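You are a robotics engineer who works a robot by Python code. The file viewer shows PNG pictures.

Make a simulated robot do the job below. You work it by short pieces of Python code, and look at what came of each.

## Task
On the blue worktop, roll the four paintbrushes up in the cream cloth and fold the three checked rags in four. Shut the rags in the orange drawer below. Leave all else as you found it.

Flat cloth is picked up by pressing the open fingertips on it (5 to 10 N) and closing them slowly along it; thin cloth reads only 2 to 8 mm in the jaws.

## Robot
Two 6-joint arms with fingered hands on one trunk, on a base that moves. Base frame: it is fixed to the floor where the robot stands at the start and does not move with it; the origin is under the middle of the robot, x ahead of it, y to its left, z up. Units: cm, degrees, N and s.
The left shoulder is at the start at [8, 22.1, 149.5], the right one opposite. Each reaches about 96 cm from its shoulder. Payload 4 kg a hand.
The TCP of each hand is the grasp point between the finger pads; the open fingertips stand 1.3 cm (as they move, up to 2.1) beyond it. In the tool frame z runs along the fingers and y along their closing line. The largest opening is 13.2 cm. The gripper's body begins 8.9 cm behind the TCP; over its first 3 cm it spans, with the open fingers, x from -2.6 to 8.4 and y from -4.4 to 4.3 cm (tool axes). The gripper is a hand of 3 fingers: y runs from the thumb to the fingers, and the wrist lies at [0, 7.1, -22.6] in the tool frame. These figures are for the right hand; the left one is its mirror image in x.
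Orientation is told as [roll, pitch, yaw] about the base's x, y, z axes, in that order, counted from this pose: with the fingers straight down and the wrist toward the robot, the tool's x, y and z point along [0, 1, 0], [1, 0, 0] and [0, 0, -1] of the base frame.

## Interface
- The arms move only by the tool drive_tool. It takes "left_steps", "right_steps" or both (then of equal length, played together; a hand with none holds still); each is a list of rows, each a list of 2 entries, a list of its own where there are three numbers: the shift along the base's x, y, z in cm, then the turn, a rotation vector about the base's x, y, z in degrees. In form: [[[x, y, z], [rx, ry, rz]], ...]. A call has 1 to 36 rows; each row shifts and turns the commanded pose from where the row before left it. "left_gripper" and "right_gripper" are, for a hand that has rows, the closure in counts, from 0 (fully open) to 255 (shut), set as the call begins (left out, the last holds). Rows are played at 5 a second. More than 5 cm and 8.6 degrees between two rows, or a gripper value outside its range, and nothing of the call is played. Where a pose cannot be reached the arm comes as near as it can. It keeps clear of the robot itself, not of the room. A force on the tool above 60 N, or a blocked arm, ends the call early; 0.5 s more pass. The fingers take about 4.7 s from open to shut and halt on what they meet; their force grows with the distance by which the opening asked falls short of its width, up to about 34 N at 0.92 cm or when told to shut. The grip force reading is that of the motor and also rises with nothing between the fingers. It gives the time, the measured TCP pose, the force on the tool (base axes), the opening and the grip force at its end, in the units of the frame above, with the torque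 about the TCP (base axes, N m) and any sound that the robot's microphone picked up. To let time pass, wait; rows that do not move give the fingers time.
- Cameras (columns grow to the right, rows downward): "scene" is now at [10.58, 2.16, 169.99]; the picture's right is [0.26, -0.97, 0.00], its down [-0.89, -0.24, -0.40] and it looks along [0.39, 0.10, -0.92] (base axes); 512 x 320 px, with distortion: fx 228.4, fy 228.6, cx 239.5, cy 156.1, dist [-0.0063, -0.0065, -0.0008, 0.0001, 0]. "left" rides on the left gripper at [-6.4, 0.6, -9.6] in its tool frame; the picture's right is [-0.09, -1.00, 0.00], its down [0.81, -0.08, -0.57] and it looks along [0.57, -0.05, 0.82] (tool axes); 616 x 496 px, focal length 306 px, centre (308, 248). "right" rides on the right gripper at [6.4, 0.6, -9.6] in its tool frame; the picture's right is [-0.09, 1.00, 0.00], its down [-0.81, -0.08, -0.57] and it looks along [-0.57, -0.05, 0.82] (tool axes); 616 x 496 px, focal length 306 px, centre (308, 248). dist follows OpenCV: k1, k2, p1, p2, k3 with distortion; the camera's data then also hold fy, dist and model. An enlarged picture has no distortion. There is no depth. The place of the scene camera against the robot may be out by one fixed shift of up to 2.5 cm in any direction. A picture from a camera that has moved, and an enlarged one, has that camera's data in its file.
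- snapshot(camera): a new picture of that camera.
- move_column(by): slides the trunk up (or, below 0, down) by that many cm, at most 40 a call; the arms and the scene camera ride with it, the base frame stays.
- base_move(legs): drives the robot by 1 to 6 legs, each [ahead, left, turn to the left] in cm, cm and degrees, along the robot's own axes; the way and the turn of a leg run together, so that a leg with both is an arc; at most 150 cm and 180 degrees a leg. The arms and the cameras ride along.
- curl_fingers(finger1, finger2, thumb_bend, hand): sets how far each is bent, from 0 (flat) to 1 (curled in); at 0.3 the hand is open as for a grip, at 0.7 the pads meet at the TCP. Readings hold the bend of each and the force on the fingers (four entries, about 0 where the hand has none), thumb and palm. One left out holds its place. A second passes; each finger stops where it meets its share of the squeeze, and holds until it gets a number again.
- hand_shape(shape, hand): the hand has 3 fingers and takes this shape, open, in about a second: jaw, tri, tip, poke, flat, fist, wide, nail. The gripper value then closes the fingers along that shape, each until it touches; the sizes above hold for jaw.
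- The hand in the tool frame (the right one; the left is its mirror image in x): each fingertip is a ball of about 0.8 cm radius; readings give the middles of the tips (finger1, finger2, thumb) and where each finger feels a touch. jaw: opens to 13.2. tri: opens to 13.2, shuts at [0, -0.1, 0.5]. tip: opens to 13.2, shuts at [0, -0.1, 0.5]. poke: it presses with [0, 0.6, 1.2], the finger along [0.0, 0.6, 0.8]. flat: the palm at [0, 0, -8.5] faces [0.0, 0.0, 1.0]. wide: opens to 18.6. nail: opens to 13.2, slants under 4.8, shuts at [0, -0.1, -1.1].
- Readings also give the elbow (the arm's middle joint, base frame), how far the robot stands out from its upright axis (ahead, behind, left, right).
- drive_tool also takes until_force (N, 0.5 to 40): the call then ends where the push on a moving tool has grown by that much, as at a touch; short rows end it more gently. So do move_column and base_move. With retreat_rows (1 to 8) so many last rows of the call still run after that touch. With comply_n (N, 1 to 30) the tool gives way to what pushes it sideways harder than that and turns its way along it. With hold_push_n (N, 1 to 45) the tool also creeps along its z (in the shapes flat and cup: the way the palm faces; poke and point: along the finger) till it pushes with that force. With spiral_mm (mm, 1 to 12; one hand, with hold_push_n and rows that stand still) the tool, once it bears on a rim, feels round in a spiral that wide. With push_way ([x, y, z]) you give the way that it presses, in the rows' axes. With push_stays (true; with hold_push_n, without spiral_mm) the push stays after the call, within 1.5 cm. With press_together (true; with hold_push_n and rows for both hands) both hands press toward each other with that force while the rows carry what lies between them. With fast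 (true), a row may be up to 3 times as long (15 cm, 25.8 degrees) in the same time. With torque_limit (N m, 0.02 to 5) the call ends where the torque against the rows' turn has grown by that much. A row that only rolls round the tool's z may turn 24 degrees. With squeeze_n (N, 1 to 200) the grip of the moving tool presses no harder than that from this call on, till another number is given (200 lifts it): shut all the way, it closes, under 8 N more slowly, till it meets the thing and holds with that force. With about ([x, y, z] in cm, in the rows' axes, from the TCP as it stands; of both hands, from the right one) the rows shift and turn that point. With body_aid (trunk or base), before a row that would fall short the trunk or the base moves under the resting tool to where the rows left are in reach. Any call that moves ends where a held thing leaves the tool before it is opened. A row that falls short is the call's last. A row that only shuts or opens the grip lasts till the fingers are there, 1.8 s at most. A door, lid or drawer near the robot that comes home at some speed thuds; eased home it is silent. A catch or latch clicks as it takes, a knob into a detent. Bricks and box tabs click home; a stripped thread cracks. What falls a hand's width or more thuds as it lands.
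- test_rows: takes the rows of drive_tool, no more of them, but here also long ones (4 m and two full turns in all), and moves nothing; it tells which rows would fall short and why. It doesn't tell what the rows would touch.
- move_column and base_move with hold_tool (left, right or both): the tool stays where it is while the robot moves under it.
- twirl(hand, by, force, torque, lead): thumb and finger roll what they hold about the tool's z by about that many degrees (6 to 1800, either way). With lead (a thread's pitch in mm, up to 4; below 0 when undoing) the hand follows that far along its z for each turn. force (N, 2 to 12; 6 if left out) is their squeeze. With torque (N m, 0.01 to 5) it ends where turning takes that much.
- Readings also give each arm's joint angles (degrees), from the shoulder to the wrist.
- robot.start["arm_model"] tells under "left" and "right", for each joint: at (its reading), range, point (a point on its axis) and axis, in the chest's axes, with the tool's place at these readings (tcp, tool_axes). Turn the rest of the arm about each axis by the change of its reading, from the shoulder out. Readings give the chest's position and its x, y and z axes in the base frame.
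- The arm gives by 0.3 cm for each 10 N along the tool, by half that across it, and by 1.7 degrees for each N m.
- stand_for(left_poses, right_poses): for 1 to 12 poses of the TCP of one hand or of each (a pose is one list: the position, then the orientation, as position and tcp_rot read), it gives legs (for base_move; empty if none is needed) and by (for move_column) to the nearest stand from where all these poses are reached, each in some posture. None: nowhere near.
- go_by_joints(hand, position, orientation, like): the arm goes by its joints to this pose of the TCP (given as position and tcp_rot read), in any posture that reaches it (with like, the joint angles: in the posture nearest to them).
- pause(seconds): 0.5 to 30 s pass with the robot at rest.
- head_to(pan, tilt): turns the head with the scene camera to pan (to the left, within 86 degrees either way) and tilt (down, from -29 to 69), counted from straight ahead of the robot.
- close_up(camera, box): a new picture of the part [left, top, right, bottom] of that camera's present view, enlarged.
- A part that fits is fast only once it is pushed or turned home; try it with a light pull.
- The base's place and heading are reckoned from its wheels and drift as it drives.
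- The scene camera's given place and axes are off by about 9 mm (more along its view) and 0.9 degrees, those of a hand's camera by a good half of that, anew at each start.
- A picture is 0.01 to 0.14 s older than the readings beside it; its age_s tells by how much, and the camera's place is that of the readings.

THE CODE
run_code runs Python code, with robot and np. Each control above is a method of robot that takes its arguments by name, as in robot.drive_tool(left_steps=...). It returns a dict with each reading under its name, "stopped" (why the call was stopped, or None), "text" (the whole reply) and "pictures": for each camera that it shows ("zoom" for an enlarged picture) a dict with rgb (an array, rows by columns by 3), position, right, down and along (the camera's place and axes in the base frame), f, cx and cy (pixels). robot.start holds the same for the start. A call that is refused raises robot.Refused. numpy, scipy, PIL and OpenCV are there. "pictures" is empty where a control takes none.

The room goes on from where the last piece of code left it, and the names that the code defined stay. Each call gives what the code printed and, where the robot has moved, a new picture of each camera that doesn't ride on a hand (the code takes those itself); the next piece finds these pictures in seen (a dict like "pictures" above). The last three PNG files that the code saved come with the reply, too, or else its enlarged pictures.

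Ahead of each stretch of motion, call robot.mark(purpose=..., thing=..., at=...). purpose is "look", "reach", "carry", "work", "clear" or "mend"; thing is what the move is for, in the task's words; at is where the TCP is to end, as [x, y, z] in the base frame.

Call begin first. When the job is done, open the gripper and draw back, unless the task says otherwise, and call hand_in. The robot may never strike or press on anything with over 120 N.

Request:
begin()

```text
The code runs in /workdir/runs/start0.
t: 0.0
left_position: [44.87, 51.12, 82.53]
left_tcp_rot: [0.0, 0.0, -0.1]
left_force: [0.0, 0.0, 0.0]
left_wrist_torque: [0.0, 0.0, 0.0]
left_opening: 13.19
left_gripper_force: 0.1
left_shape: jaw
left_bend: [0.3, 0.3, 0.3]
left_finger forces: [0.1, 0.0, 0.1, 0.0, 0.1, 0.1]
left_fingertips: [[-1.23, 7.4, 0.47], [1.21, 7.36, 0.5], [0.0, -7.58, 0.39]]
left_joint angles: [33.5, 26.8, 0.0, 48.2, -22.0, -108.6, -34.3]
left_elbow: [25.0, 33.3, 117.8]
right_position: [41.42, 3.63, 82.56]
right_tcp_rot: [-0.1, 0.1, 0.0]
right_force: [0.0, 0.0, 0.0]
right_wrist_torque: [0.0, 0.0, 0.0]
right_opening: 13.19
right_gripper_force: 0.2
right_shape: jaw
right_bend: [0.3, 0.3, 0.3]
right_finger forces: [0.0, 0.0, 0.0, 0.1, 0.1, 0.0]
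right_fingertips: [[1.24, 7.39, 0.5], [-1.22, 7.41, 0.44], [-0.01, -7.57, 0.38]]
right_joint angles: [-32.4, 17.1, 0.0, 63.1, 22.1, -113.8, 35.3]
right_elbow: [20.4, -14.2, 114.8]
trunk travel left (down, up): [-74.8, 9.2]
robot x, y, heading: [-0.25, -0.01, -0.2]
stands out: [59.0, 29.0, 56.0, 32.0]
chest position: [0.36, 0.21, 149.5]
chest axes: [[1.0, 0.0, -0.0024], [0.0, 1.0, -0.0014], [0.0024, 0.0014, 1.0]]
head pan, tilt: [15.0, 66.3]
at 0 s; pictures: scene
```

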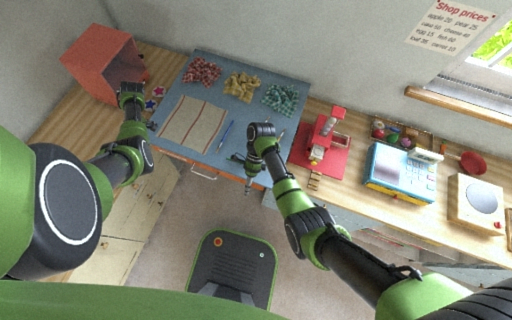

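```python
from PIL import Image
import cv2, json
print(robot.start.keys())
print(robot.start['arm_model'])
def save(p,name,scale=1):
    im=Image.fromarray(p['rgb'])
    if scale!=1: im=im.resize((int(im.width*scale),int(im.height*scale)),Image.LANCZOS)
    im.save(name)
z=robot.close_up(camera='scene',box=[140,40,320,210])
print({k:v for k,v in z['pictures']['zoom'].items() if k!='rgb'}, z['pictures']['zoom']['rgb'].shape)
save(z['pictures']['zoom'],'z0.png')
r=robot.snapshot(camera='right'); print(r['pictures'].keys())
save(r['pictures']['right'],'r0.png')
l=robot.snapshot(camera='left')
save(l['pictures']['left'],'l0.png')
print({k:v for k,v in r['pictures']['right'].items() if k!='rgb'})
print({k:v for k,v in robot.start['pictures']['scene'].items() if k!='rgb'})
```

```text
dict_keys(['stopped', 'text', 't', 'left_position', 'left_tcp_rot', 'left_force', 'left_wrist_torque', 'left_opening', 'left_gripper_force', 'left_shape', 'left_bend', 'left_finger forces', 'left_fingertips', 'left_joint angles', 'left_elbow', 'right_position', 'right_tcp_rot', 'right_force', 'right_wrist_torque', 'right_opening', 'right_gripper_force', 'right_shape', 'right_bend', 'right_finger forces', 'right_fingertips', 'right_joint angles', 'right_elbow', 'trunk travel left (down, up)', 'robot x, y, heading', 'stands out', 'chest position', 'chest axes', 'head pan, tilt', 'pictures', 'arm_model'])
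{'left': {'at': [33.47, 26.85, 0.0, 48.23, -21.98, -108.6, -34.27], 'range': [[-107.0, 107.0], [-66.0, 124.0], [0.0, 0.0], [2.0, 147.0], [-164.0, 164.0], [-115.0, 115.0], [-172.0, 172.0]], 'point': [[7.61, 21.86, 10.42], [7.64, 21.88, 0.06], [11.9, 24.69, -9.96], [24.67, 33.13, -31.62], [32.69, 38.43, -38.08], [51.45, 50.83, -44.01], [46.97, 50.85, -49.39]], 'axis': [[-0.0024, -0.0014, 1.0], [0.5515, -0.8342, 0.0002], [0.0, 0.0, 0.0], [0.5515, -0.8342, 0.0002], [-0.8067, -0.5333, 0.2547], [0.4319, -0.8262, -0.3618], [0.6396, -0.0023, 0.7687]], 'slides': [False, False, False, False, False, False, False], 'tcp': [44.47, 50.89, -66.6], 'tool_axes': [[0.0011, 1.0, 0.002], [1.0, -0.0011, 0.0042], [0.0042, 0.002, -1.0]]}, 'right': {'at': [-32.44, 17.09, 0.0, 63.15, 22.12, -113.82, 35.31], 'range': [[-107.0, 107.0], [-66.0, 124.0], [0.0, 0.0], [2.0, 147.0], [-164.0, 164.0], [-115.0, 115.0], [-172.0, 172.0]], 'point': [[7.61, -22.3, 10.36], [7.64, -22.29, 0.0], [10.45, -20.5, -10.74], [20.08, -14.38, -34.69], [28.65, -8.94, -40.25], [48.01, 3.37, -44.13], [43.53, 3.37, -49.51]], 'axis': [[0.0024, 0.0014, -1.0], [0.5365, -0.8439, 0.0001], [0.0, 0.0, 0.0], [0.5365, -0.8439, 0.0001], [0.8321, 0.5289, -0.1668], [0.444, -0.8155, -0.3712], [-0.6401, 0.0012, -0.7683]], 'slides': [False, False, False, False, False, False, False], 'tcp': [41.02, 3.4, -66.72], 'tool_axes': [[0.0001, 1.0, 0.0015], [1.0, -0.0001, 0.0035], [0.0035, 0.0015, -1.0]]}}
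{'position': array([ 10.58,   2.16, 169.99]), 'right': array([ 2.592e-01, -9.658e-01,  7.000e-04]), 'down': array([-0.8856, -0.238 , -0.3989]), 'along': array([ 0.3854,  0.1028, -0.917 ]), 'f': 429.2, 'cx': 273.9, 'cy': 218.5, 'age_s': 0.029} (320, 512, 3)
dict_keys(['right'])
{'position': array([42.1 , 10.04, 92.16]), 'right': array([ 0.9959, -0.091 , -0.0018]), 'down': array([-0.0733, -0.8135,  0.577 ]), 'along': array([-0.054 , -0.5744, -0.8168]), 'f': 306.1, 'cx': 308.0, 'cy': 248.0, 'age_s': 0.048}
{'position': array([ 10.58,   2.16, 169.99]), 'right': array([ 2.592e-01, -9.658e-01,  7.000e-04]), 'down': array([-0.8856, -0.238 , -0.3989]), 'along': array([ 0.3854,  0.1028, -0.917 ]), 'f': 228.4, 'cx': 239.5, 'cy': 156.1, 'fy': 228.6, 'dist': array([-0.0063, -0.0065, -0.0008,  0.0001,  0.    ]), 'model': 'radial', 'age_s': 0.029}
at 0 s; pictures: z0.png, r0.png, l0.png
```

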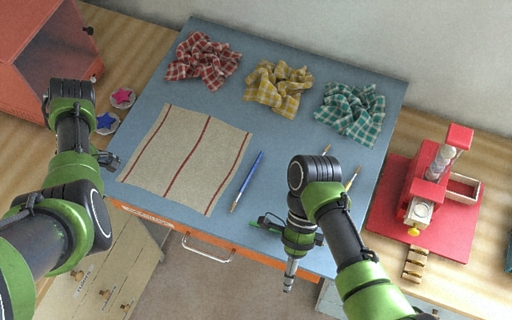

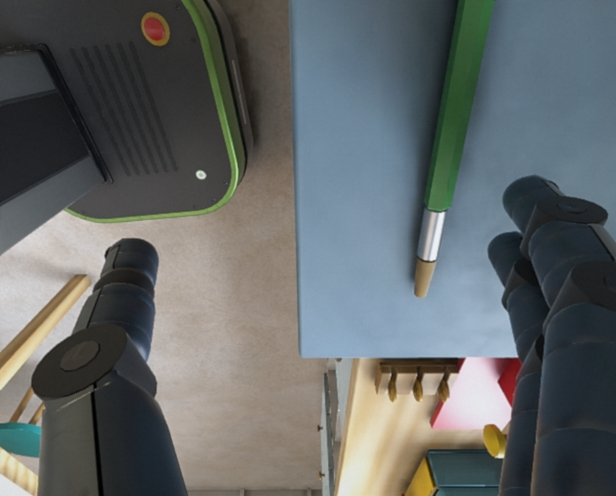

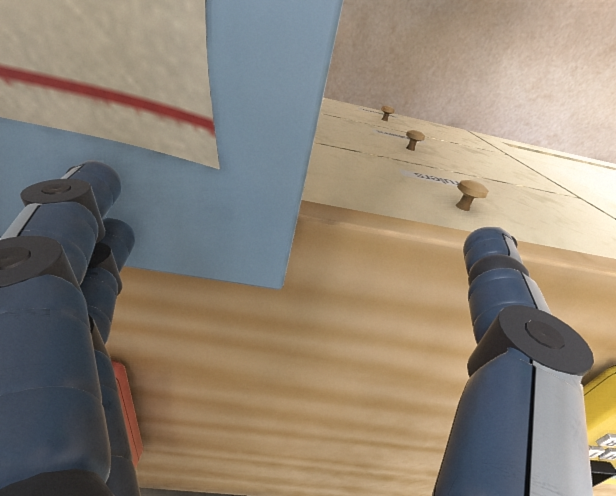

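```python
S0=robot.start['pictures']['scene']; R0=r['pictures']['right']; L0=l['pictures']['left']
def cu(box,name,cam='scene',scale=2):
    z=robot.close_up(camera=cam,box=box)['pictures']['zoom']; save(z,name,scale); return z
Za=cu([170,45,310,130],'za.png')
Zb=cu([145,85,255,170],'zb.png')
Zc=cu([215,110,305,200],'zc.png')
for z in (Za,Zb,Zc): print({k:v for k,v in z.items() if k!='rgb'})
```

```text
{'position': array([ 10.58,   2.16, 169.99]), 'right': array([ 2.592e-01, -9.658e-01,  7.000e-04]), 'down': array([-0.8856, -0.238 , -0.3989]), 'along': array([ 0.3854,  0.1028, -0.917 ]), 'f': 833.7, 'cx': 254.1, 'cy': 410.5, 'age_s': 0.029}
{'position': array([ 10.58,   2.16, 169.99]), 'right': array([ 2.592e-01, -9.658e-01,  7.000e-04]), 'down': array([-0.8856, -0.238 , -0.3989]), 'along': array([ 0.3854,  0.1028, -0.917 ]), 'f': 858.8, 'cx': 404.8, 'cy': 267.5, 'age_s': 0.029}
{'position': array([ 10.58,   2.16, 169.99]), 'right': array([ 2.592e-01, -9.658e-01,  7.000e-04]), 'down': array([-0.8856, -0.238 , -0.3989]), 'along': array([ 0.3854,  0.1028, -0.917 ]), 'f': 812.6, 'cx': 182.9, 'cy': 163.7, 'age_s': 0.029}
at 0 s; pictures: za.png, zb.png, zc.png
```

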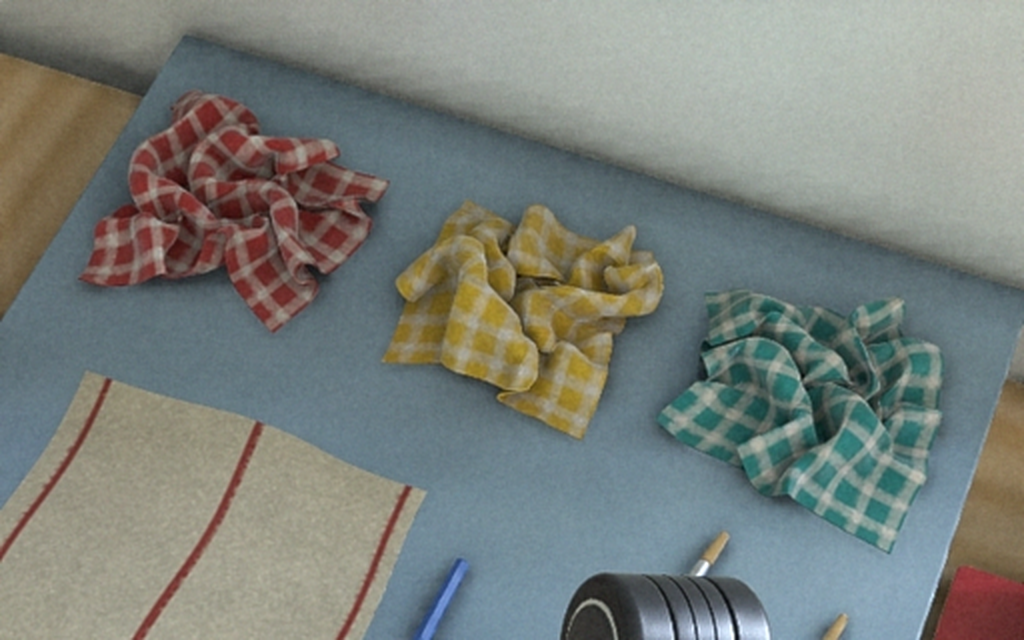

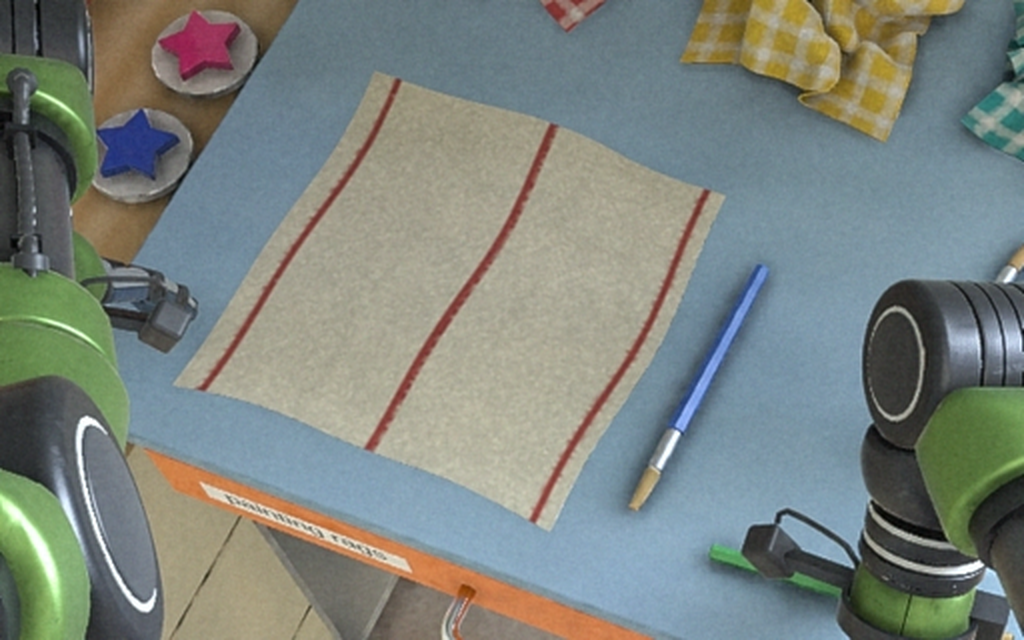

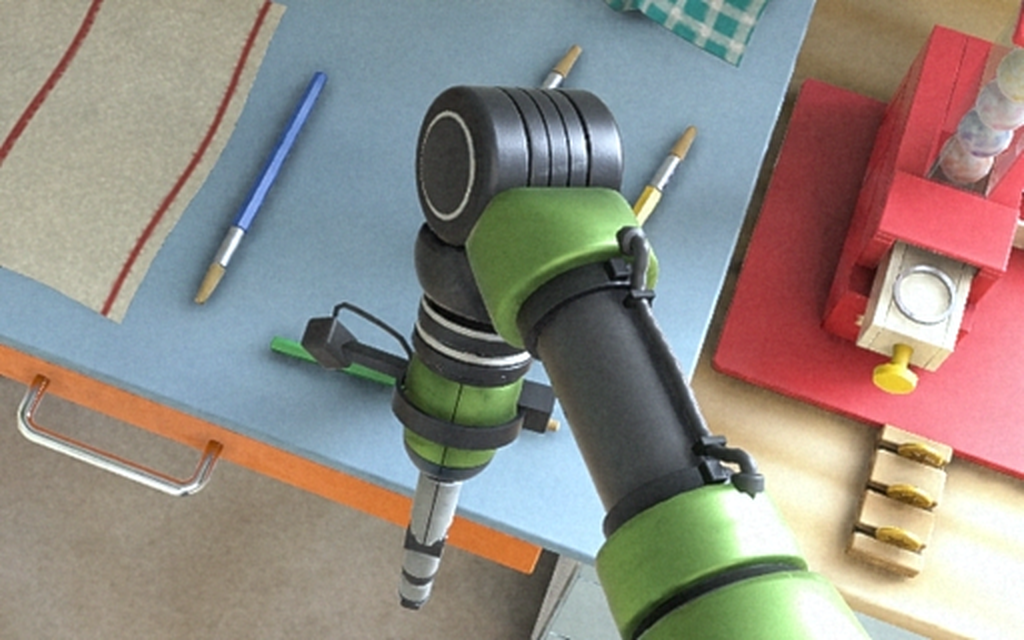

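```python
def ray(p,u,v):
    x=(u-p['cx'])/p['f']; y=(v-p['cy'])/p.get('fy',p['f'])
    if 'dist' in p:
        K=np.array([[p['f'],0,p['cx']],[0,p.get('fy',p['f']),p['cy']],[0,0,1]])
        x,y=cv2.undistortPoints(np.array([[[u,v]]],float),K,np.array(p['dist']))[0,0]
    d=np.array(p['along'])+x*np.array(p['right'])+y*np.array(p['down'])
    return np.array(p['position'],float), d/np.linalg.norm(d)
def onz(p,u,v,z):
    o,d=ray(p,u,v); return o+d*(z-o[2])/d[2]
def tri(*obs):
    A=np.zeros((3,3));b=np.zeros(3); rs=[]
    for p,u,v in obs:
        o,d=ray(p,u,v); M=np.eye(3)-np.outer(d,d); A+=M; b+=M@o; rs.append((o,M))
    X=np.linalg.solve(A,b); return X,[float(np.linalg.norm(M@(X-o))) for o,M in rs]
def proj(p,X):
    d=np.array(X,float)-np.array(p['position']); z=d@p['along']
    return np.array([p['cx']+p['f']*(d@p['right'])/z, p['cy']+p.get('fy',p['f'])*(d@p['down'])/z])
np.set_printoptions(precision=2,suppress=True,linewidth=150)
print(tri((Zb,175/2,385/2),(L0,219,168)))
print(tri((Zb,203/2,390/2),(L0,214,126)))
print(tri((Zc,559/2,427/2),(R0,421,297)))
for z in (70,72,74,76):
    print(z,onz(R0,299,357,z),onz(R0,290,0,z),onz(L0,282,289,z),onz(L0,341,0,z), onz(Zb,131/2,443/2,z), onz(Zc,595/2,565/2,z))
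```

```text
(array([47.43, 49.11, 82.62]), [0.797682507684539, 0.7976825076845173])
(array([47.17, 47.23, 83.64]), [0.627656818887142, 0.6276568188871472])
(array([45.49, -0.32, 81.69]), [0.896069557837662, 0.896069557837636])
70 [ 38.13 -21.19  70.  ] [41.18 11.59 70.  ] [46.02 65.29 70.  ] [43.69 42.97 70.  ] [47.46 57.64 70.  ] [40.57 -4.83 70.  ]
72 [ 38.49 -18.37  72.  ] [41.27 11.45 72.  ] [45.97 63.43 72.  ] [43.85 43.13 72.  ] [46.72 56.53 72.  ] [39.97 -4.69 72.  ]
74 [ 38.85 -15.55  74.  ] [41.35 11.31 74.  ] [45.92 61.58 74.  ] [44.01 43.28 74.  ] [45.98 55.42 74.  ] [39.37 -4.55 74.  ]
76 [ 39.21 -12.73  76.  ] [41.43 11.17 76.  ] [45.86 59.72 76.  ] [44.17 43.44 76.  ] [45.25 54.31 76.  ] [38.77 -4.41 76.  ]
at 0 s; pictures: none, as the robot has not moved
```

```python
Zd=cu([130,40,330,200],'zd.png')
Ze=cu([260,160,310,200],'ze.png')
Zf=cu([140,115,200,165],'zf.png')
for z in (78,79,80,81):
    a=onz(R0,299,357,z); b=onz(L0,282,289,z)
    fl=onz(Za,185/2,35/2,z); fr=onz(Z0:=globals().get('Z0',None) or Za,1024/2,290/2,z)
    print(z,a,b,np.linalg.norm(a-b),fl,fr,np.linalg.norm(fl-fr))
    print('   cloth',onz(L0,219,168,z),onz(Zb,175/2,385/2,z),' tip',onz(R0,421,297,z+.4),onz(Zc,559/2,427/2,z+.4))
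```

```text
78 [39.57 -9.91 78.  ] [45.81 57.86 78.  ] 68.06547388998452 [105.54  52.91  78.  ] [ 97.66 -11.84  78.  ] 65.21997514247884
   cloth [49.16 50.34 78.  ] [48.84 52.24 78.  ]  tip [47.83 -3.97 78.4 ] [45.79 -0.43 78.4 ]
79 [39.75 -8.5  79.  ] [45.79 56.94 79.  ] 65.71956163635014 [104.51  52.35  79.  ] [ 96.71 -11.69  79.  ] 64.51098530507826
   cloth [48.9  49.94 79.  ] [48.42 51.7  79.  ]  tip [47.41 -2.95 79.4 ] [45.41 -0.4  79.4 ]
80 [39.92 -7.1  80.  ] [45.76 56.01 80.  ] 63.37365107676574 [103.47  51.8   80.  ] [ 95.77 -11.53  80.  ] 63.80199546767769
   cloth [48.64 49.54 80.  ] [48.   51.15 80.  ]  tip [47.   -1.93 80.4 ] [45.03 -0.37 80.4 ]
81 [40.1  -5.69 81.  ] [45.73 55.08 81.  ] 61.027742406589525 [102.44  51.25  81.  ] [ 94.82 -11.38  81.  ] 63.09300563027711
   cloth [48.38 49.14 81.  ] [47.59 50.61 81.  ]  tip [46.58 -0.91 81.4 ] [44.64 -0.34 81.4 ]
at 0 s; pictures: zd.png, ze.png, zf.png
```

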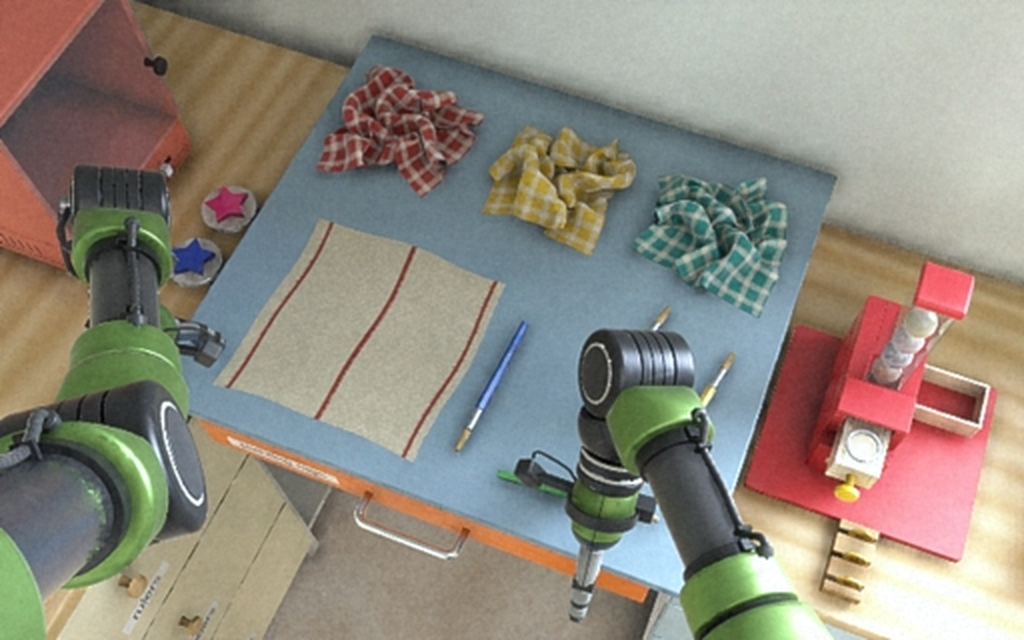

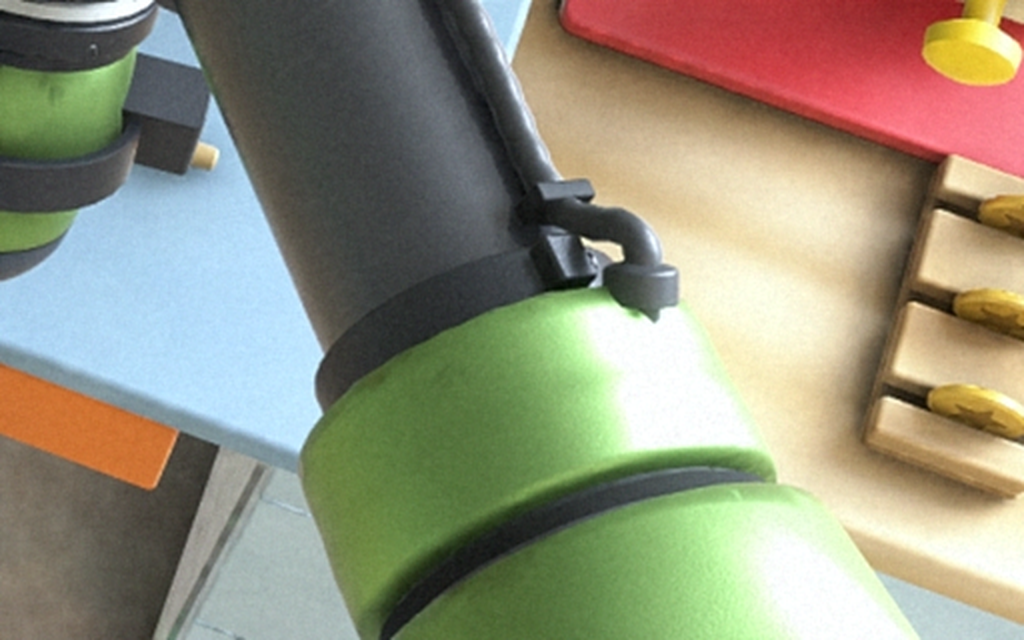

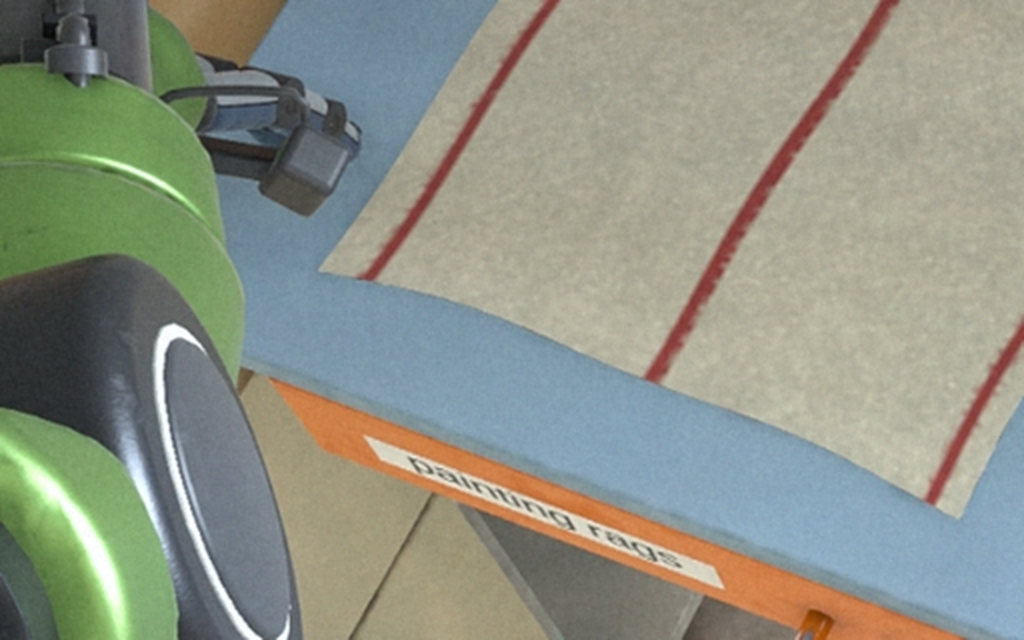

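```python
ZT=79.7
def projN(p,X):
    d=X-np.array(p['position']); z=d@np.array(p['along'])
    x=(d@np.array(p['right']))/z; y=(d@np.array(p['down']))/z
    if 'dist' in p:
        k1,k2,p1,p2,k3=p['dist']; r2=x*x+y*y; c=1+k1*r2+k2*r2*r2+k3*r2**3
        x,y=x*c+2*p1*x*y+p2*(r2+2*x*x), y*c+p1*(r2+2*y*y)+2*p2*x*y
    u=p['cx']+p['f']*x; v=p['cy']+p.get('fy',p['f'])*y
    u=np.where(z>0,u,-1e4)
    return u,v
def topview(p,x0,x1,y0,y1,z,s=14,name=None,grid=5):
    xs=x1-(np.arange(int((x1-x0)*s))+.5)/s; ys=y1-(np.arange(int((y1-y0)*s))+.5)/s
    X=np.stack([np.repeat(xs[:,None],len(ys),1),np.repeat(ys[None],len(xs),0),np.full((len(xs),len(ys)),z)],-1)
    u,v=projN(p,X)
    im=cv2.remap(p['rgb'],u.astype(np.float32),v.astype(np.float32),cv2.INTER_CUBIC)
    im=np.ascontiguousarray(im)
    if grid:
        for gx in range(int(np.ceil(x0/grid))*grid,int(x1)+1,grid):
            r_=int((x1-gx)*s); cv2.putText(im,str(gx),(2,r_+4),0,.4,(255,255,0),1)
            for gy in range(int(np.ceil(y0/grid))*grid,int(y1)+1,grid):
                c=int((y1-gy)*s); cv2.drawMarker(im,(c,r_),(255,255,255),cv2.MARKER_CROSS,5,1)
        for gy in range(int(np.ceil(y0/grid))*grid,int(y1)+1,grid):
            cv2.putText(im,str(gy),(int((y1-gy)*s)-8,12),0,.4,(255,255,0),1)
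    if name: Image.fromarray(im).save(name)
    return im
topview(Zd,30,108,-18,62,ZT,12,'top.png')
Zg=cu([40,130,300,310],'zg.png')
for n,(u,v) in dict(fl=(373,35),fr=(836,177)).items(): print(n,onz(Zd,u/2,v/2,ZT))
for u,v in [(175,385),(550,530),(725,196),(375,72)]: print('cloth',onz(Zb,u/2,v/2,ZT))
for u,v in [(80,278),(273,330),(388,183),(190,92),(383,360),(583,437),(634,228),(468,201),(658,420),(890,552),(903,298),(706,294)]: print('rag',onz(Za,u/2,v/2,ZT+.3))
```

```text
fl [103.69  52.01  79.7 ]
fr [ 95.7  -12.11  79.7 ]
cloth [48.13 51.32 79.7 ]
cloth [44.96 26.75 79.7 ]
cloth [69.54 23.42 79.7 ]
cloth [72.87 48.03 79.7 ]
rag [79.99 51.12 80.  ]
rag [79.19 36.95 80.  ]
rag [93.64 33.18 80.  ]
rag [98.19 49.55 80.  ]
rag [78.71 29.06 80.  ]
rag [76.13 14.62 80.  ]
rag [94.16 15.46 80.  ]
rag [93.52 27.28 80.  ]
rag [78.72 10.19 80.  ]
rag [72.61 -6.28 80.  ]
rag [92.94 -3.66 80.  ]
rag [89.78  9.38 80.  ]
at 0 s; pictures: top.png, zg.png
```

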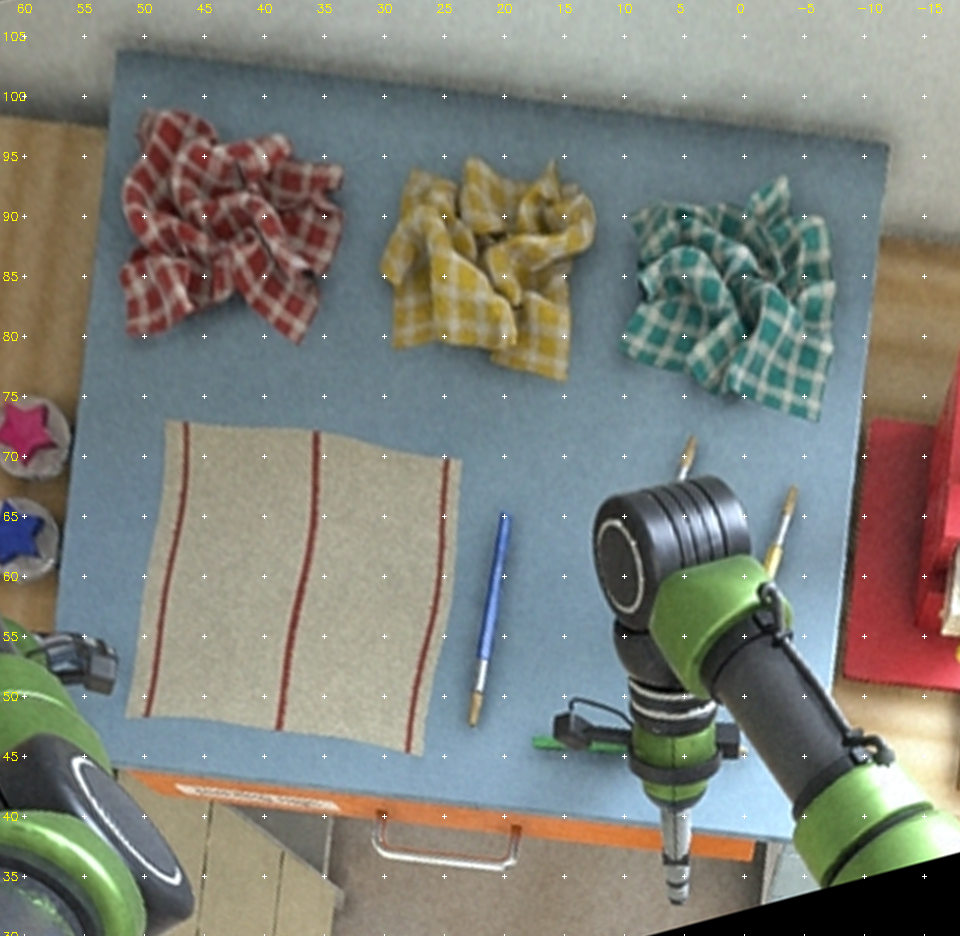

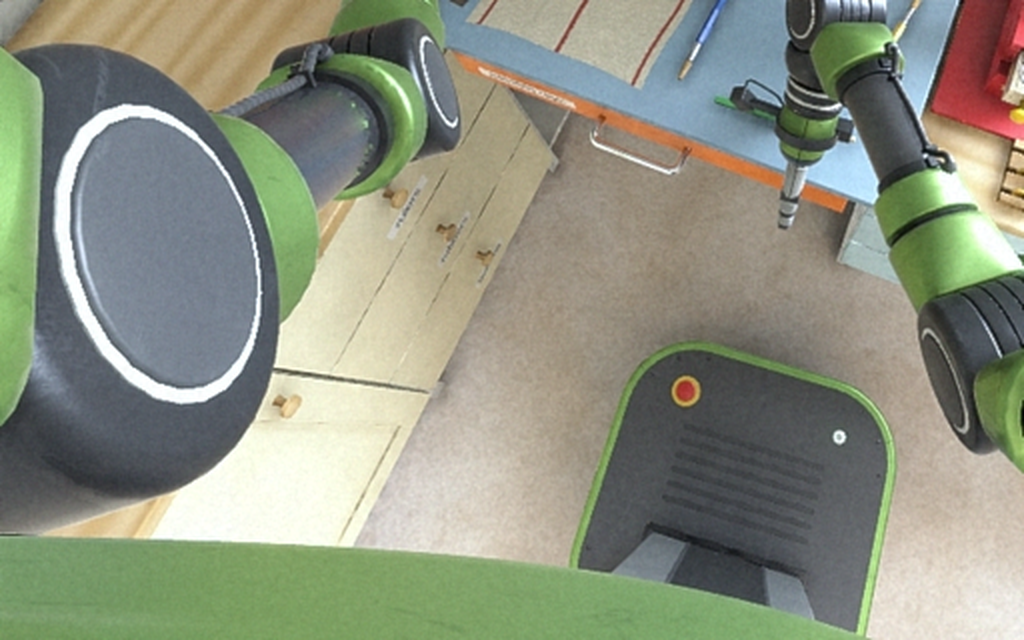

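```python
from scipy.spatial.transform import Rotation as Rot
for u,v in [(555,165),(440,385),(365,545),(838,262),(895,283),(570,110)]: print('floor',onz(Zg,u/2,v/2,0))
for u,v in [(620,400),(700,342),(850,385),(895,460),(575,560)]: print('base z30',onz(Zg,u/2,v/2,30), onz(Zg,u/2,v/2,20))
print('estop',tri((Zg,686/2,390/2),(R0,155,28)),'btn',tri((Zg,839/2,437/2),(R0,201,174)))
print('knob',tri((Zg,395/2,197/2),(L0,472,188)),tri((Zg,445/2,232/2),(L0,415,135)))
print('col',tri((Zg,805/2,578/2),(R0,110,180)),tri((Zg,650/2,525/2),(R0,45,44)))
AM=robot.start['arm_model']
RD=np.array([[0,1,0],[1,0,0],[0,0,-1]],float).T  # columns tool x,y,z
def RofE(e): return Rot.from_euler('xyz',e,degrees=True).as_matrix()@RD
def EofR(R): return Rot.from_matrix(R@RD.T).as_euler('xyz',degrees=True)
def rv(v): return Rot.from_rotvec(np.radians(v)).as_matrix()
JI=[0,1,3,4,5,6]
def fk(h,q,full=False):
    m=AM[h]; R=np.eye(3); t=np.zeros(3); P=[];A=[]
    for i in JI:
        p=np.array(m['point'][i]); a=np.array(m['axis'][i]); a=a/np.linalg.norm(a)
        P.append(R@p+t); A.append(R@a)
        th=np.radians(q[i]-m['at'][i]); K=np.array([[0,-a[2],a[1]],[a[2],0,-a[0]],[-a[1],a[0],0]])
        Ri=np.eye(3)+np.sin(th)*K+(1-np.cos(th))*K@K
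        t=R@(p-Ri@p)+t; R=R@Ri
    X=R@np.array(m['tcp'])+t; RT=R@np.array(m['tool_axes']).T
    return (X,RT,np.array(P),np.array(A)) if full else (X,RT)
def ik(h,X,R,q0,chest,it=60,lim=True):
    cp,cR=chest; Xc=cR.T@(np.array(X)-cp); Rc=cR.T@R; q=np.array(q0,float); rg=np.array(AM[h]['range'])
    for k in range(it):
        x,r_,P,A=fk(h,q,True); e=np.r_[Xc-x,20*Rot.from_matrix(Rc@r_.T).as_rotvec()]
        if np.linalg.norm(e)<.02: break
        J=np.vstack([np.cross(A,x-P).T,20*A.T]); dq=np.degrees(J.T@np.linalg.solve(J@J.T+.3*np.eye(6),e))
        dq*=min(1,15/np.abs(dq).max()); q[JI]+=dq
        if lim: q=np.clip(q,rg[:,0],rg[:,1])
    return q,float(np.linalg.norm(e))
st=robot.start
ch0=(np.array(st['chest position']),np.array(st['chest axes']).T)
for h in ('left','right'):
    print(ik(h,st[h+'_position'],RofE(st[h+'_tcp_rot']),st[h+'_joint angles'],ch0))
# explore yaw sweep in a robot-centred frame
for dz in (0,-15):
  for X in ([42,-6,81],[62,-7,81]):
    ch=(np.array([0,0,149.5+dz]),np.eye(3))
    for sg in (-1,1):
        q=np.array(st['right_joint angles']); print('dz',dz,X)
        for yaw in range(0,226,15):
            q,e=ik('right',X,RofE([0,0,sg*yaw]),q,ch,lim=False)
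            if yaw%45==0: print('  ',sg*yaw,q.round(0),round(e,1))
```

```text
floor [52.76 61.01  0.  ]
floor [ 3.41 66.68  0.  ]
floor [-26.11  68.56   0.  ]
floor [48.06 -4.85  0.  ]
floor [ 46.87 -17.42   0.  ]
floor [66.12 62.44  0.  ]
base z30 [10.18 25.87 30.  ] [10.15 27.56 20.  ]
base z30 [22.31 15.84 30.  ] [23.15 16.82 20.  ]
base z30 [ 22.2  -10.02  30.  ] [ 23.03 -10.89  20.  ]
base z30 [ 13.08 -19.38  30.  ] [ 13.26 -20.92  20.  ]
base z30 [-13.17  25.04  30.  ] [-14.86  26.67  20.  ]
estop (array([14.77, 14.69, 25.41]), [1.640633740006087, 1.6406337400060929]) btn (array([ 15.12, -11.8 ,  27.39]), [1.8459245727467477, 1.845924572746756])
knob (array([27.1 , 57.26, 63.37]), [1.296558006626486, 1.2965580066264577]) (array([27.21, 57.16, 44.18]), [1.4805240784023186, 1.4805240784023301])
col (array([ -6.  , -11.42,  26.64]), [1.9327949487932883, 1.9327949487932932]) (array([-6.09, 14.25, 25.38]), [1.6614726688265034, 1.6614726688264945])
(array([  33.44,   27.68,    0.  ,   46.51,  -21.91, -107.87,  -33.95]), 0.008868003929735623)
(array([ -32.43,   17.74,    0.  ,   61.98,   22.05, -113.52,   35.16]), 0.003890437998476908)
dz 0 [42, -6, 81]
   0 [ -21.   12.    0.   67.   15. -116.   24.] 0.0
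   -45 [ -16.    6.    0.   75.   35. -101.   62.] 0.0
   -90 [-15.  -3.   0.  85.  40. -75.  97.] 0.0
   -135 [-21.  -9.   0.  91.  21. -47. 146.] 0.0
   -180 [-31.  -8.   0.  91. -26. -50. 222.] 0.0
   -225 [-36.  -2.   0.  84. -40. -78. 268.] 0.0
dz 0 [42, -6, 81]
   0 [ -21.   12.    0.   67.   15. -116.   24.] 0.0
   45 [ -28.   12.    0.   67.  -12. -117.  -18.] 0.0
   90 [ -34.    7.    0.   74.  -33. -104.  -57.] 0.0
   135 [-36.  -2.   0.  84. -40. -78. -92.] 0.0
   180 [ -31.   -8.    0.   91.  -26.  -50. -138.] 0.0
   225 [ -21.   -9.    0.   91.   21.  -47. -214.] 0.0
dz 0 [62, -7, 81]
   0 [-14.  52.   0.   3.   8. -93.  11.] 5.7
   -45 [-10.  51.   0.   3.  31. -81.  42.] 3.5
   -90 [ -9.  50.   0.  -1.  51. -55.  66.] 0.0
   -135 [-12.  60.   0. -26.  92. -21.  61.] 0.0
   -180 [-18.  61.   0. -28. 242. -13. -47.] 0.0
   -225 [-22.  55.   0. -13. 299. -43. -66.] 0.0
dz 0 [62, -7, 81]
   0 [-14.  52.   0.   3.   8. -93.  11.] 5.7
   45 [-19.  52.   0.   3. -15. -91. -21.] 5.3
   90 [-22.  50.   0.   3. -37. -74. -51.] 2.5
   135 [-22.  55.   0. -13. -60. -43. -66.] 0.0
   180 [ -18.   61.    0.  -28. -118.  -13.  -48.] 0.0
   225 [ -12.   60.    0.  -26. -268.  -21.   61.] 0.0
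dz -15 [42, -6, 81]
   0 [ -21.   10.    0.   95.   22. -141.   34.] 0.0
   -45 [ -16.    5.    0.  101.   41. -121.   78.] 0.0
   -90 [-15.  -3.   0. 111.  38. -94. 113.] 0.0
   -135 [-21.  -9.   0. 117.  16. -71. 156.] 0.0
   -180 [-31.  -9.   0. 116. -20. -73. 211.] 0.0
   -225 [-36.  -2.   0. 109. -40. -98. 252.] 0.0
dz -15 [42, -6, 81]
   0 [ -21.   10.    0.   95.   22. -141.   34.] 0.0
   45 [ -28.   11.    0.   94.  -18. -142.  -27.] 0.0
   90 [ -34.    6.    0.  100.  -40. -124.  -74.] 0.0
   135 [ -36.   -2.    0.  109.  -40.  -98. -108.] 0.0
   180 [ -31.   -9.    0.  116.  -20.  -73. -149.] 0.0
   225 [ -21.   -9.    0.  117.   16.  -71. -204.] 0.0
dz -15 [62, -7, 81]
   0 [ -14.   46.    0.   37.   10. -122.   16.] 0.0
   -45 [ -10.   38.    0.   52.   34. -112.   62.] 0.0
   -90 [ -9.  27.   0.  70.  39. -90. 101.] 0.0
   -135 [-12.  19.   0.  82.  22. -68. 145.] 0.0
   -180 [-18.  18.   0.  84. -13. -64. 200.] 0.0
   -225 [-22.  24.   0.  75. -37. -83. 247.] 0.0
dz -15 [62, -7, 81]
   0 [ -14.   46.    0.   37.   10. -122.   16.] 0.0
   45 [ -19.   44.    0.   40.  -19. -120.  -31.] 0.0
   90 [ -22.   35.    0.   58.  -38. -106.  -74.] 0.0
   135 [ -22.   24.    0.   75.  -37.  -83. -113.] 0.0
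   180 [ -18.   18.    0.   84.  -13.  -64. -160.] 0.0
   225 [ -12.   19.    0.   82.   22.  -68. -215.] 0.0
at 0 s; pictures: none, as the robot has not moved
```

```python
# planning frame: u depth from front edge, v left from worktop centre
def RT_(yaw,tilt=0,roll=0):
    # yaw about z; roll about base u (applied first); tilt about base v (+ = body goes ahead)
    return rv([0,tilt,0])@rv([roll,0,0])@RofE([0,0,yaw])
def seedq(h,X,yaw,ch):
    q=np.array(st[h+'_joint angles'])
    for y in np.linspace(0,yaw,13): q,e=ik(h,X,RofE([0,0,y]),q,ch,lim=False,it=25)
    return q
for D,dz in ((33,-10),(28,0),(28,-10)):
  ch=(np.array([-D,-1,149.5+dz]),np.eye(3))
  for h,v,yaw,roll in (('left',16,-180,0),('left',16,-180,-8),('left',16,180,-15),('left',16,180,-30),('right',8,180,8),('right',8,-180,30)):
    X=[12,v,84]; q=seedq(h,X,yaw,ch); out=[]
    for t in (0,-20,-40,-20,0,30,60,75):
        q,e=ik(h,X,RT_(yaw,t,roll),q,ch,lim=False)
        if t in(-40,0,30,60,75): out.append(f"{t}:{q[[3,4,5,6]].round(0).astype(int).tolist()}"+('!' if e>.1 else ''))
    print(D,dz,h,yaw,roll,' '.join(out[1:]))
```

```text
33 -10 left -180 0 -40:[112, -81, -16, -97] 0:[115, -6, -64, -170] 30:[96, -1, -93, -174] 60:[61, 2, -106, -175] 75:[23, 3, -100, -175]
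33 -10 left -180 -8 -40:[112, 10, -1, -184] 0:[115, 4, -63, -174] 30:[96, 6, -93, -172] 60:[61, 7, -106, -171] 75:[27, 7, -102, -172]
33 -10 left 180 -15 -40:[111, 89, -14, 101] 0:[114, 14, -63, 182] 30:[96, 12, -92, 189] 60:[62, 12, -105, 192] 75:[31, 11, -103, 191]
33 -10 left 180 -30 -40:[105, 93, -41, 104] 0:[110, 34, -64, 174] 30:[94, 24, -89, 191] 60:[64, 21, -104, 198] 75:[40, 20, -104, 199]
33 -10 right 180 8 -40:[95, -80, -52, -88] 0:[98, -23, -69, -132] 30:[78, -1, -87, -142] 60:[30, 15, -88, -148] 75:[0, 19, -84, -153]!
33 -10 right -180 30 -40:[98, -92, -23, 297] 0:[102, -3, -51, 225] 30:[86, 15, -76, 223] 60:[54, 27, -88, 223] 75:[15, 32, -83, 217]!
28 0 left -180 0 -40:[94, -124, -26, -49] 0:[104, -10, -47, -165] 30:[88, -1, -78, -172] 60:[49, 2, -91, -175] 75:[19, 3, -89, -176]!
28 0 left -180 -8 -40:[94, 7, 17, -180] 0:[104, 5, -45, -175] 30:[88, 6, -77, -173] 60:[50, 7, -91, -173] 75:[20, 7, -89, -173]!
28 0 left 180 -15 -40:[93, 139, -24, 48] 0:[103, 18, -45, 175] 30:[88, 12, -77, 186] 60:[51, 11, -90, 189] 75:[21, 11, -89, 189]!
28 0 left 180 -30 -40:[87, 108, -50, 80] 0:[98, 43, -51, 158] 30:[85, 26, -75, 183] 60:[52, 20, -89, 192] 75:[22, 18, -87, 193]!
28 0 right 180 8 -40:[76, -91, -58, -66] 0:[87, -29, -57, -119] 30:[69, -1, -72, -138] 60:[9, 16, -68, -151]! 75:[9, 20, -80, -152]!
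28 0 right -180 30 -40:[79, -117, -36, 328] 0:[90, -10, -35, 235] 30:[77, 15, -60, 222] 60:[37, 28, -72, 216] 75:[7, 33, -71, 212]!
28 -10 left -180 0 -40:[115, -92, -21, -84] 0:[121, -8, -63, -168] 30:[105, -1, -95, -173] 60:[74, 2, -111, -174] 75:[52, 3, -113, -174]
28 -10 left -180 -8 -40:[115, 34, 3, -207] 0:[121, 4, -62, -174] 30:[105, 6, -94, -172] 60:[75, 7, -110, -170] 75:[53, 8, -113, -170]
28 -10 left 180 -15 -40:[114, 102, -16, 86] 0:[121, 15, -61, 181] 30:[105, 12, -93, 189] 60:[76, 12, -110, 193] 75:[55, 12, -112, 193]
28 -10 left 180 -30 -40:[109, 95, -47, 100] 0:[116, 36, -64, 171] 30:[103, 25, -91, 190] 60:[77, 21, -107, 199] 75:[59, 20, -111, 201]
28 -10 right 180 8 -40:[98, -80, -60, -86] 0:[104, -25, -72, -128] 30:[88, -1, -89, -139] 60:[53, 15, -97, -143] 75:[23, 21, -94, -148]!
28 -10 right -180 30 -40:[101, -92, -32, 299] 0:[108, -7, -51, 232] 30:[95, 13, -77, 226] 60:[68, 27, -92, 227] 75:[47, 32, -95, 226]
at 0 s; pictures: none, as the robot has not moved
```

```python
for u,v in [(421,297),(427,261),(435,210),(455,105),(476,0)]: print(onz(R0,u,v,ZT+.5))
a=onz(R0,458,0,ZT+.5);b=onz(R0,495,0,ZT+.5);print('w',np.linalg.norm(a-b))
a=onz(R0,425,205,ZT+.5);b=onz(R0,453,205,ZT+.5);print('w',np.linalg.norm(a-b))
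print(onz(Zc,272/2,345/2,ZT+.5),onz(Zc,559/2,427/2,ZT+.5))
for n,(u,v) in dict(blue_end=(322,74),blue_fer=(237,228),blue_tip=(199,302),b3tip=(578,47),b3=(548,88),b4tip=(693,127),b4=(638,220)).items(): print(n,onz(Zc,u/2,v/2,ZT+.5))
import inspect
print([m for m in dir(robot) if not m.startswith('_')])
t=robot.test_rows(right_steps=[[[0,0,2],[0,0,0]],[[6.3,3,0],[0,0,3]],[[0,0,-4.5],[0,0,0]]]); print(t)
```

```text
[47.08 -2.14 80.2 ]
[47.08  0.32 80.2 ]
[47.05  3.16 80.2 ]
[47.14  7.42 80.2 ]
[47.24 10.36 80.2 ]
w 1.1239894512715851
w 1.2164591619753453
[45.75 17.36 80.2 ] [45.1  -0.38 80.2 ]
blue_end [64.83 19.59 80.2 ]
blue_fer [52.73 21.66 80.2 ]
blue_tip [47.31 22.43 80.2 ]
b3tip [71.14  4.04 80.2 ]
b3 [67.59  5.26 80.2 ]
b4tip [67.16 -4.29 80.2 ]
b4 [59.72 -2.2  80.2 ]
['Refused', 'start']
{'stopped': None, 'text': 'right hand would fall short: row 1 (row 1: joint 5 at its end (1 is at the shoulder); short by 1.1 cm and 0.0 degrees; another posture of the arm reaches the last pose; with body_aid the robot looks for a place from which the rows are in reach)\nright fingertips at the last pose, as now bent (base frame): [[54.9, 8.1, 79.6], [55.1, 5.7, 79.6], [40.1, 6.1, 79.7]]', 'right hand would fall short': 'row 1 (row 1: joint 5 at its end (1 is at the shoulder); short by 1.1 cm and 0.0 degrees; another posture of the arm reaches the last pose; with body_aid the robot looks for a place from which the rows are in reach)', 'right fingertips at the last pose, as now bent (base frame)': [[54.9, 8.1, 79.6], [55.1, 5.7, 79.6], [40.1, 6.1, 79.7]], 'pictures': {}}
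at 0 s; pictures: scene
```

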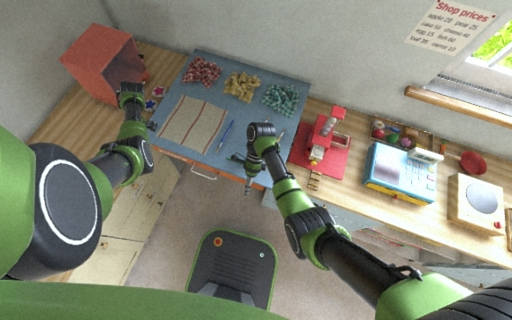

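```python
from scipy.interpolate import PchipInterpolator
from scipy.spatial.transform import Slerp
ST=dict(robot.start); PIC={}
def upd(r,show=True,keys=None):
    global ST
    ST.update({k:v for k,v in r.items() if k!='pictures'})
    PIC.update(r.get('pictures') or {})
    if show: stat(keys)
    if r.get('stopped'): print('STOPPED:',r['stopped'])
    for ln in r['text'].split('\n'):
        k=ln.split(':')[0]
        if not (k.startswith('left_') or k.startswith('right_') or k in('t','trunk travel left (down, up)','robot x, y, heading','stands out','chest position','chest axes','head pan, tilt')) : print('  >',ln)
    return r
def stat(hs=None):
    for h in hs or ('left','right'):
        print(f"t{ST['t']:.1f} {h[0].upper()} p{ST[h+'_position']} r{ST[h+'_tcp_rot']} F{ST[h+'_force']} op{ST[h+'_opening']} gf{ST[h+'_gripper_force']} ff{ST[h+'_finger forces']} q{[round(x) for x in ST[h+'_joint angles']]}")
def P(h): return np.array(ST[h+'_position'],float)
def Rm(h): return RofE(ST[h+'_tcp_rot'])
def chest(): return (np.array(ST['chest position']),np.array(ST['chest axes']).T)
def segcost(W,v,w):
    return np.array([max(np.linalg.norm(b[0]-a[0])/v, np.degrees(Rot.from_matrix(b[1]@a[1].T).magnitude())/w,1e-3) for a,b in zip(W[:-1],W[1:])])
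def prep(h,wps):
    W=[(P(h),Rm(h))]
    for p,R in wps: W.append((W[-1][0] if p is None else np.array(p,float), W[-1][1] if R is None else R))
    return W
def sample(W,c,n,ease=True):
    s=np.r_[0,np.cumsum(c)]; s/=s[-1]; t=np.linspace(0,1,n+1)
    if ease and n>=5:
        vv=np.minimum(1,np.minimum(np.arange(n)+.9,n-np.arange(n)-.1)/2.2); t=np.r_[0,np.cumsum(vv)]/vv.sum()
    t=np.clip(t,0,1)
    ps=PchipInterpolator(s,np.array([w[0] for w in W]))(t); Rs=Slerp(s,Rot.from_matrix(np.array([w[1] for w in W])))(t)
    return ps,Rs
def torows(ps,Rs): return [[(ps[i+1]-ps[i]).round(3).tolist(),np.degrees((Rs[i+1]*Rs[i].inv()).as_rotvec()).round(3).tolist()] for i in range(len(ps)-1)]
def plan(L=None,R=None,v=3.5,w=7.5,n=None,sync=False,hold=0,ease=True):
    Ws={h:prep(h,x) for h,x in (('left',L),('right',R)) if x}
    cs={h:segcost(W,v,w) for h,W in Ws.items()}
    if sync:
        c=np.maximum(*cs.values()); cs={h:c for h in cs}
    N=int(np.ceil(max(c.sum() for c in cs.values()))); N=N+2 if (N>=3 and ease) else N
    N=max(N,n or 1)
    while True:
        rows={h:torows(*sample(Ws[h],cs[h],N,ease)) for h in Ws}
        if all(np.linalg.norm(r[0])<4.95 and np.linalg.norm(r[1])<8.5 for x in rows.values() for r in x): break
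        N+=1
    for h in rows: rows[h]+= [[[0,0,0],[0,0,0]]]*hold
    return rows
def jcheck(rows):
    for h,rs in rows.items():
        p=P(h);R=Rm(h);q=np.array(ST[h+'_joint angles']);Q=[];E=[]
        for d,a in rs:
            p=p+d;R=rv(a)@R;q,e=ik(h,p,R,q,chest(),lim=False,it=20);Q.append(q.copy());E.append(e)
        Q=np.array(Q);print('  jc',h,len(rs),'min',Q.min(0).round(0),'max',Q.max(0).round(0),'minabsJ6',np.abs(Q[:,5]).min().round(0),'err',round(max(E),1))
def test(rows):
    N=len(next(iter(rows.values())))
    t=robot.test_rows(**{h+'_steps':r[:36] for h,r in rows.items()})
    bad='fall short' in t['text']
    if bad: print('TEST:',t['text'])
    return not bad
def play(rows,lg=None,rg=None,chk=True,show=True,**kw):
    N=len(next(iter(rows.values())))
    for i in range(0,N,36):
        part={h:r[i:i+36] for h,r in rows.items()}
        if chk and not test(part): raise RuntimeError('falls short')
        a={h+'_steps':r for h,r in part.items()}
        if i==0:
            if lg is not None: a['left_gripper']=int(round(lg))
            if rg is not None: a['right_gripper']=int(round(rg))
        r=robot.drive_tool(**a,**kw); upd(r,show and i+36>=N,list(rows))
        if r['stopped']: break
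    return r
def go(L=None,R=None,lg=None,rg=None,v=3.5,w=7.5,n=None,sync=False,hold=0,ease=True,**kw):
    return play(plan(L,R,v,w,n,sync,hold,ease),lg,rg,**kw)
def G(op): return float(np.clip(255*(1-op/13.2),0,255))
def snap(c,name=None,scale=1):
    p=robot.snapshot(camera=c)['pictures'][c]
    if name: save(p,name,scale)
    return p
def Y(yaw): return RofE([0,0,yaw])
robot.mark(purpose='reach',thing='green paintbrush',at=[47.2,7.5,80.4])
upd(robot.hand_shape(shape='nail',hand='right'),keys=['right'])
go(R=[([47.2,7.5,84.0],Y(-1.2))],rg=G(2.6),n=8,hold=6)
print(ST['right_fingertips'])
R1=snap('right','r1.png')
```

```text
t0.9 R p[41.44, 3.59, 82.59] r[-0.1, 0.1, 0.0] F[0.0, -0.2, 0.3] op13.19 gf0.0 ff[0.0, 0.1, 0.1, 0.0, 0.0, 0.0] q[-32, 17, 0, 63, 22, -114, 35]
t4.7 R p[47.1, 7.46, 84.04] r[-0.2, -0.1, -1.0] F[0.1, 0.0, -0.1] op2.55 gf0.0 ff[0.0, 0.0, 0.1, 0.1, 0.0, 0.0] q[-33, 30, 0, 45, 22, -109, 34]
  > right joints allow a turn about the tool's z of: [130.0, -210.0]
[[1.25, 2.06, -0.96], [-1.27, 2.04, -1.02], [0.0, -2.17, -1.16]]
at 5 s; pictures: scene, r1.png
```

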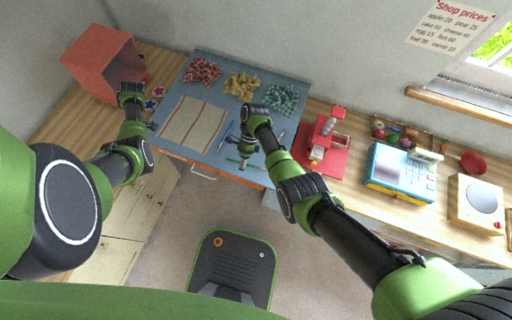

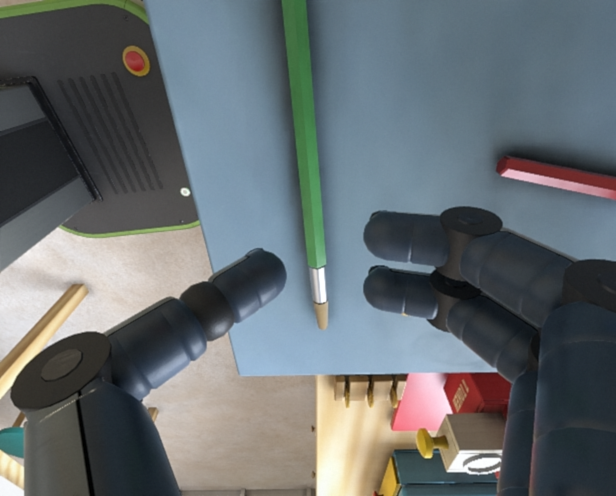

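```python
print(tri((R0,421,297),(R1,323,329)))
print(tri((R0,427,261),(R1,320,303)))
print(tri((R0,435,210),(R1,317,267)))
print('corner',tri((R0,299,357),(R1,239,376)))
for u,v in [(323,329),(317,267),(306,140),(294,0)]: print(onz(R1,u,v,ZT+.5))
print('red end',onz(R1,503,166,ZT+.5),onz(R1,616,188,ZT+.5))
def tips(h): return [P(h)+Rm(h)@np.array(t) for t in ST[h+'_fingertips']]
print(tips('right'),[proj(R1,t) for t in tips('right')])
```

```text
(array([47.13, -2.27, 80.12]), [0.0377972679307218, 0.037797267930726984])
(array([47.14,  0.2 , 80.13]), [0.052709588516731964, 0.05270958851673333])
(array([47.19,  2.95, 79.97]), [0.07271176691121997, 0.07271176691121975])
corner (array([39.79, -8.34, 79.2 ]), [0.07012046227368929, 0.0701204622736891])
[47.14 -2.23 80.2 ]
[47.23  3.05 80.2 ]
[47.4  10.09 80.2 ]
[47.52 14.79 80.2 ]
red end [56.14  7.97 80.2 ] [61.75  6.27 80.2 ]
[array([49.18,  8.68, 85.  ]), array([49.12,  6.16, 85.07]), array([44.93,  7.5 , 85.2 ])] [array([364.72, 220.55]), array([363.39, 280.21]), array([243.76, 263.83])]
at 5 s; pictures: none, as the robot has not moved
```

```python
from scipy.optimize import least_squares
def crops(items,name,half=45,sc=5):
    ims=[]
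    for p,u,v in items:
        im=cv2.getRectSubPix(p['rgb'],(2*half,2*half),(u-.5,v-.5))
        im=(255*(im/255.)**.6).astype(np.uint8)
        im=cv2.resize(im,None,fx=sc,fy=sc,interpolation=cv2.INTER_CUBIC)
        for k in range(-40,41,10):
            for m in range(-40,41,10): cv2.drawMarker(im,((half+k)*sc,(half+m)*sc),(255,255,0) if (k or m) else (255,0,0),cv2.MARKER_CROSS,5,1)
        ims.append(im)
    rows=[np.hstack(ims[i:i+3]) for i in range(0,len(ims),3)]
    Image.fromarray(np.vstack(rows)).save(name)
crops([(R0,530,203),(R0,511,255),(R0,132,264),(R1,387,235),(R1,386,289),(R1,262,274)],'c1.png',sc=4)
crops([(L0,94,188),(L0,111,241),(L0,490,254)],'c2.png',sc=4)
```

```text
at 5 s; pictures: c1.png, c2.png
```

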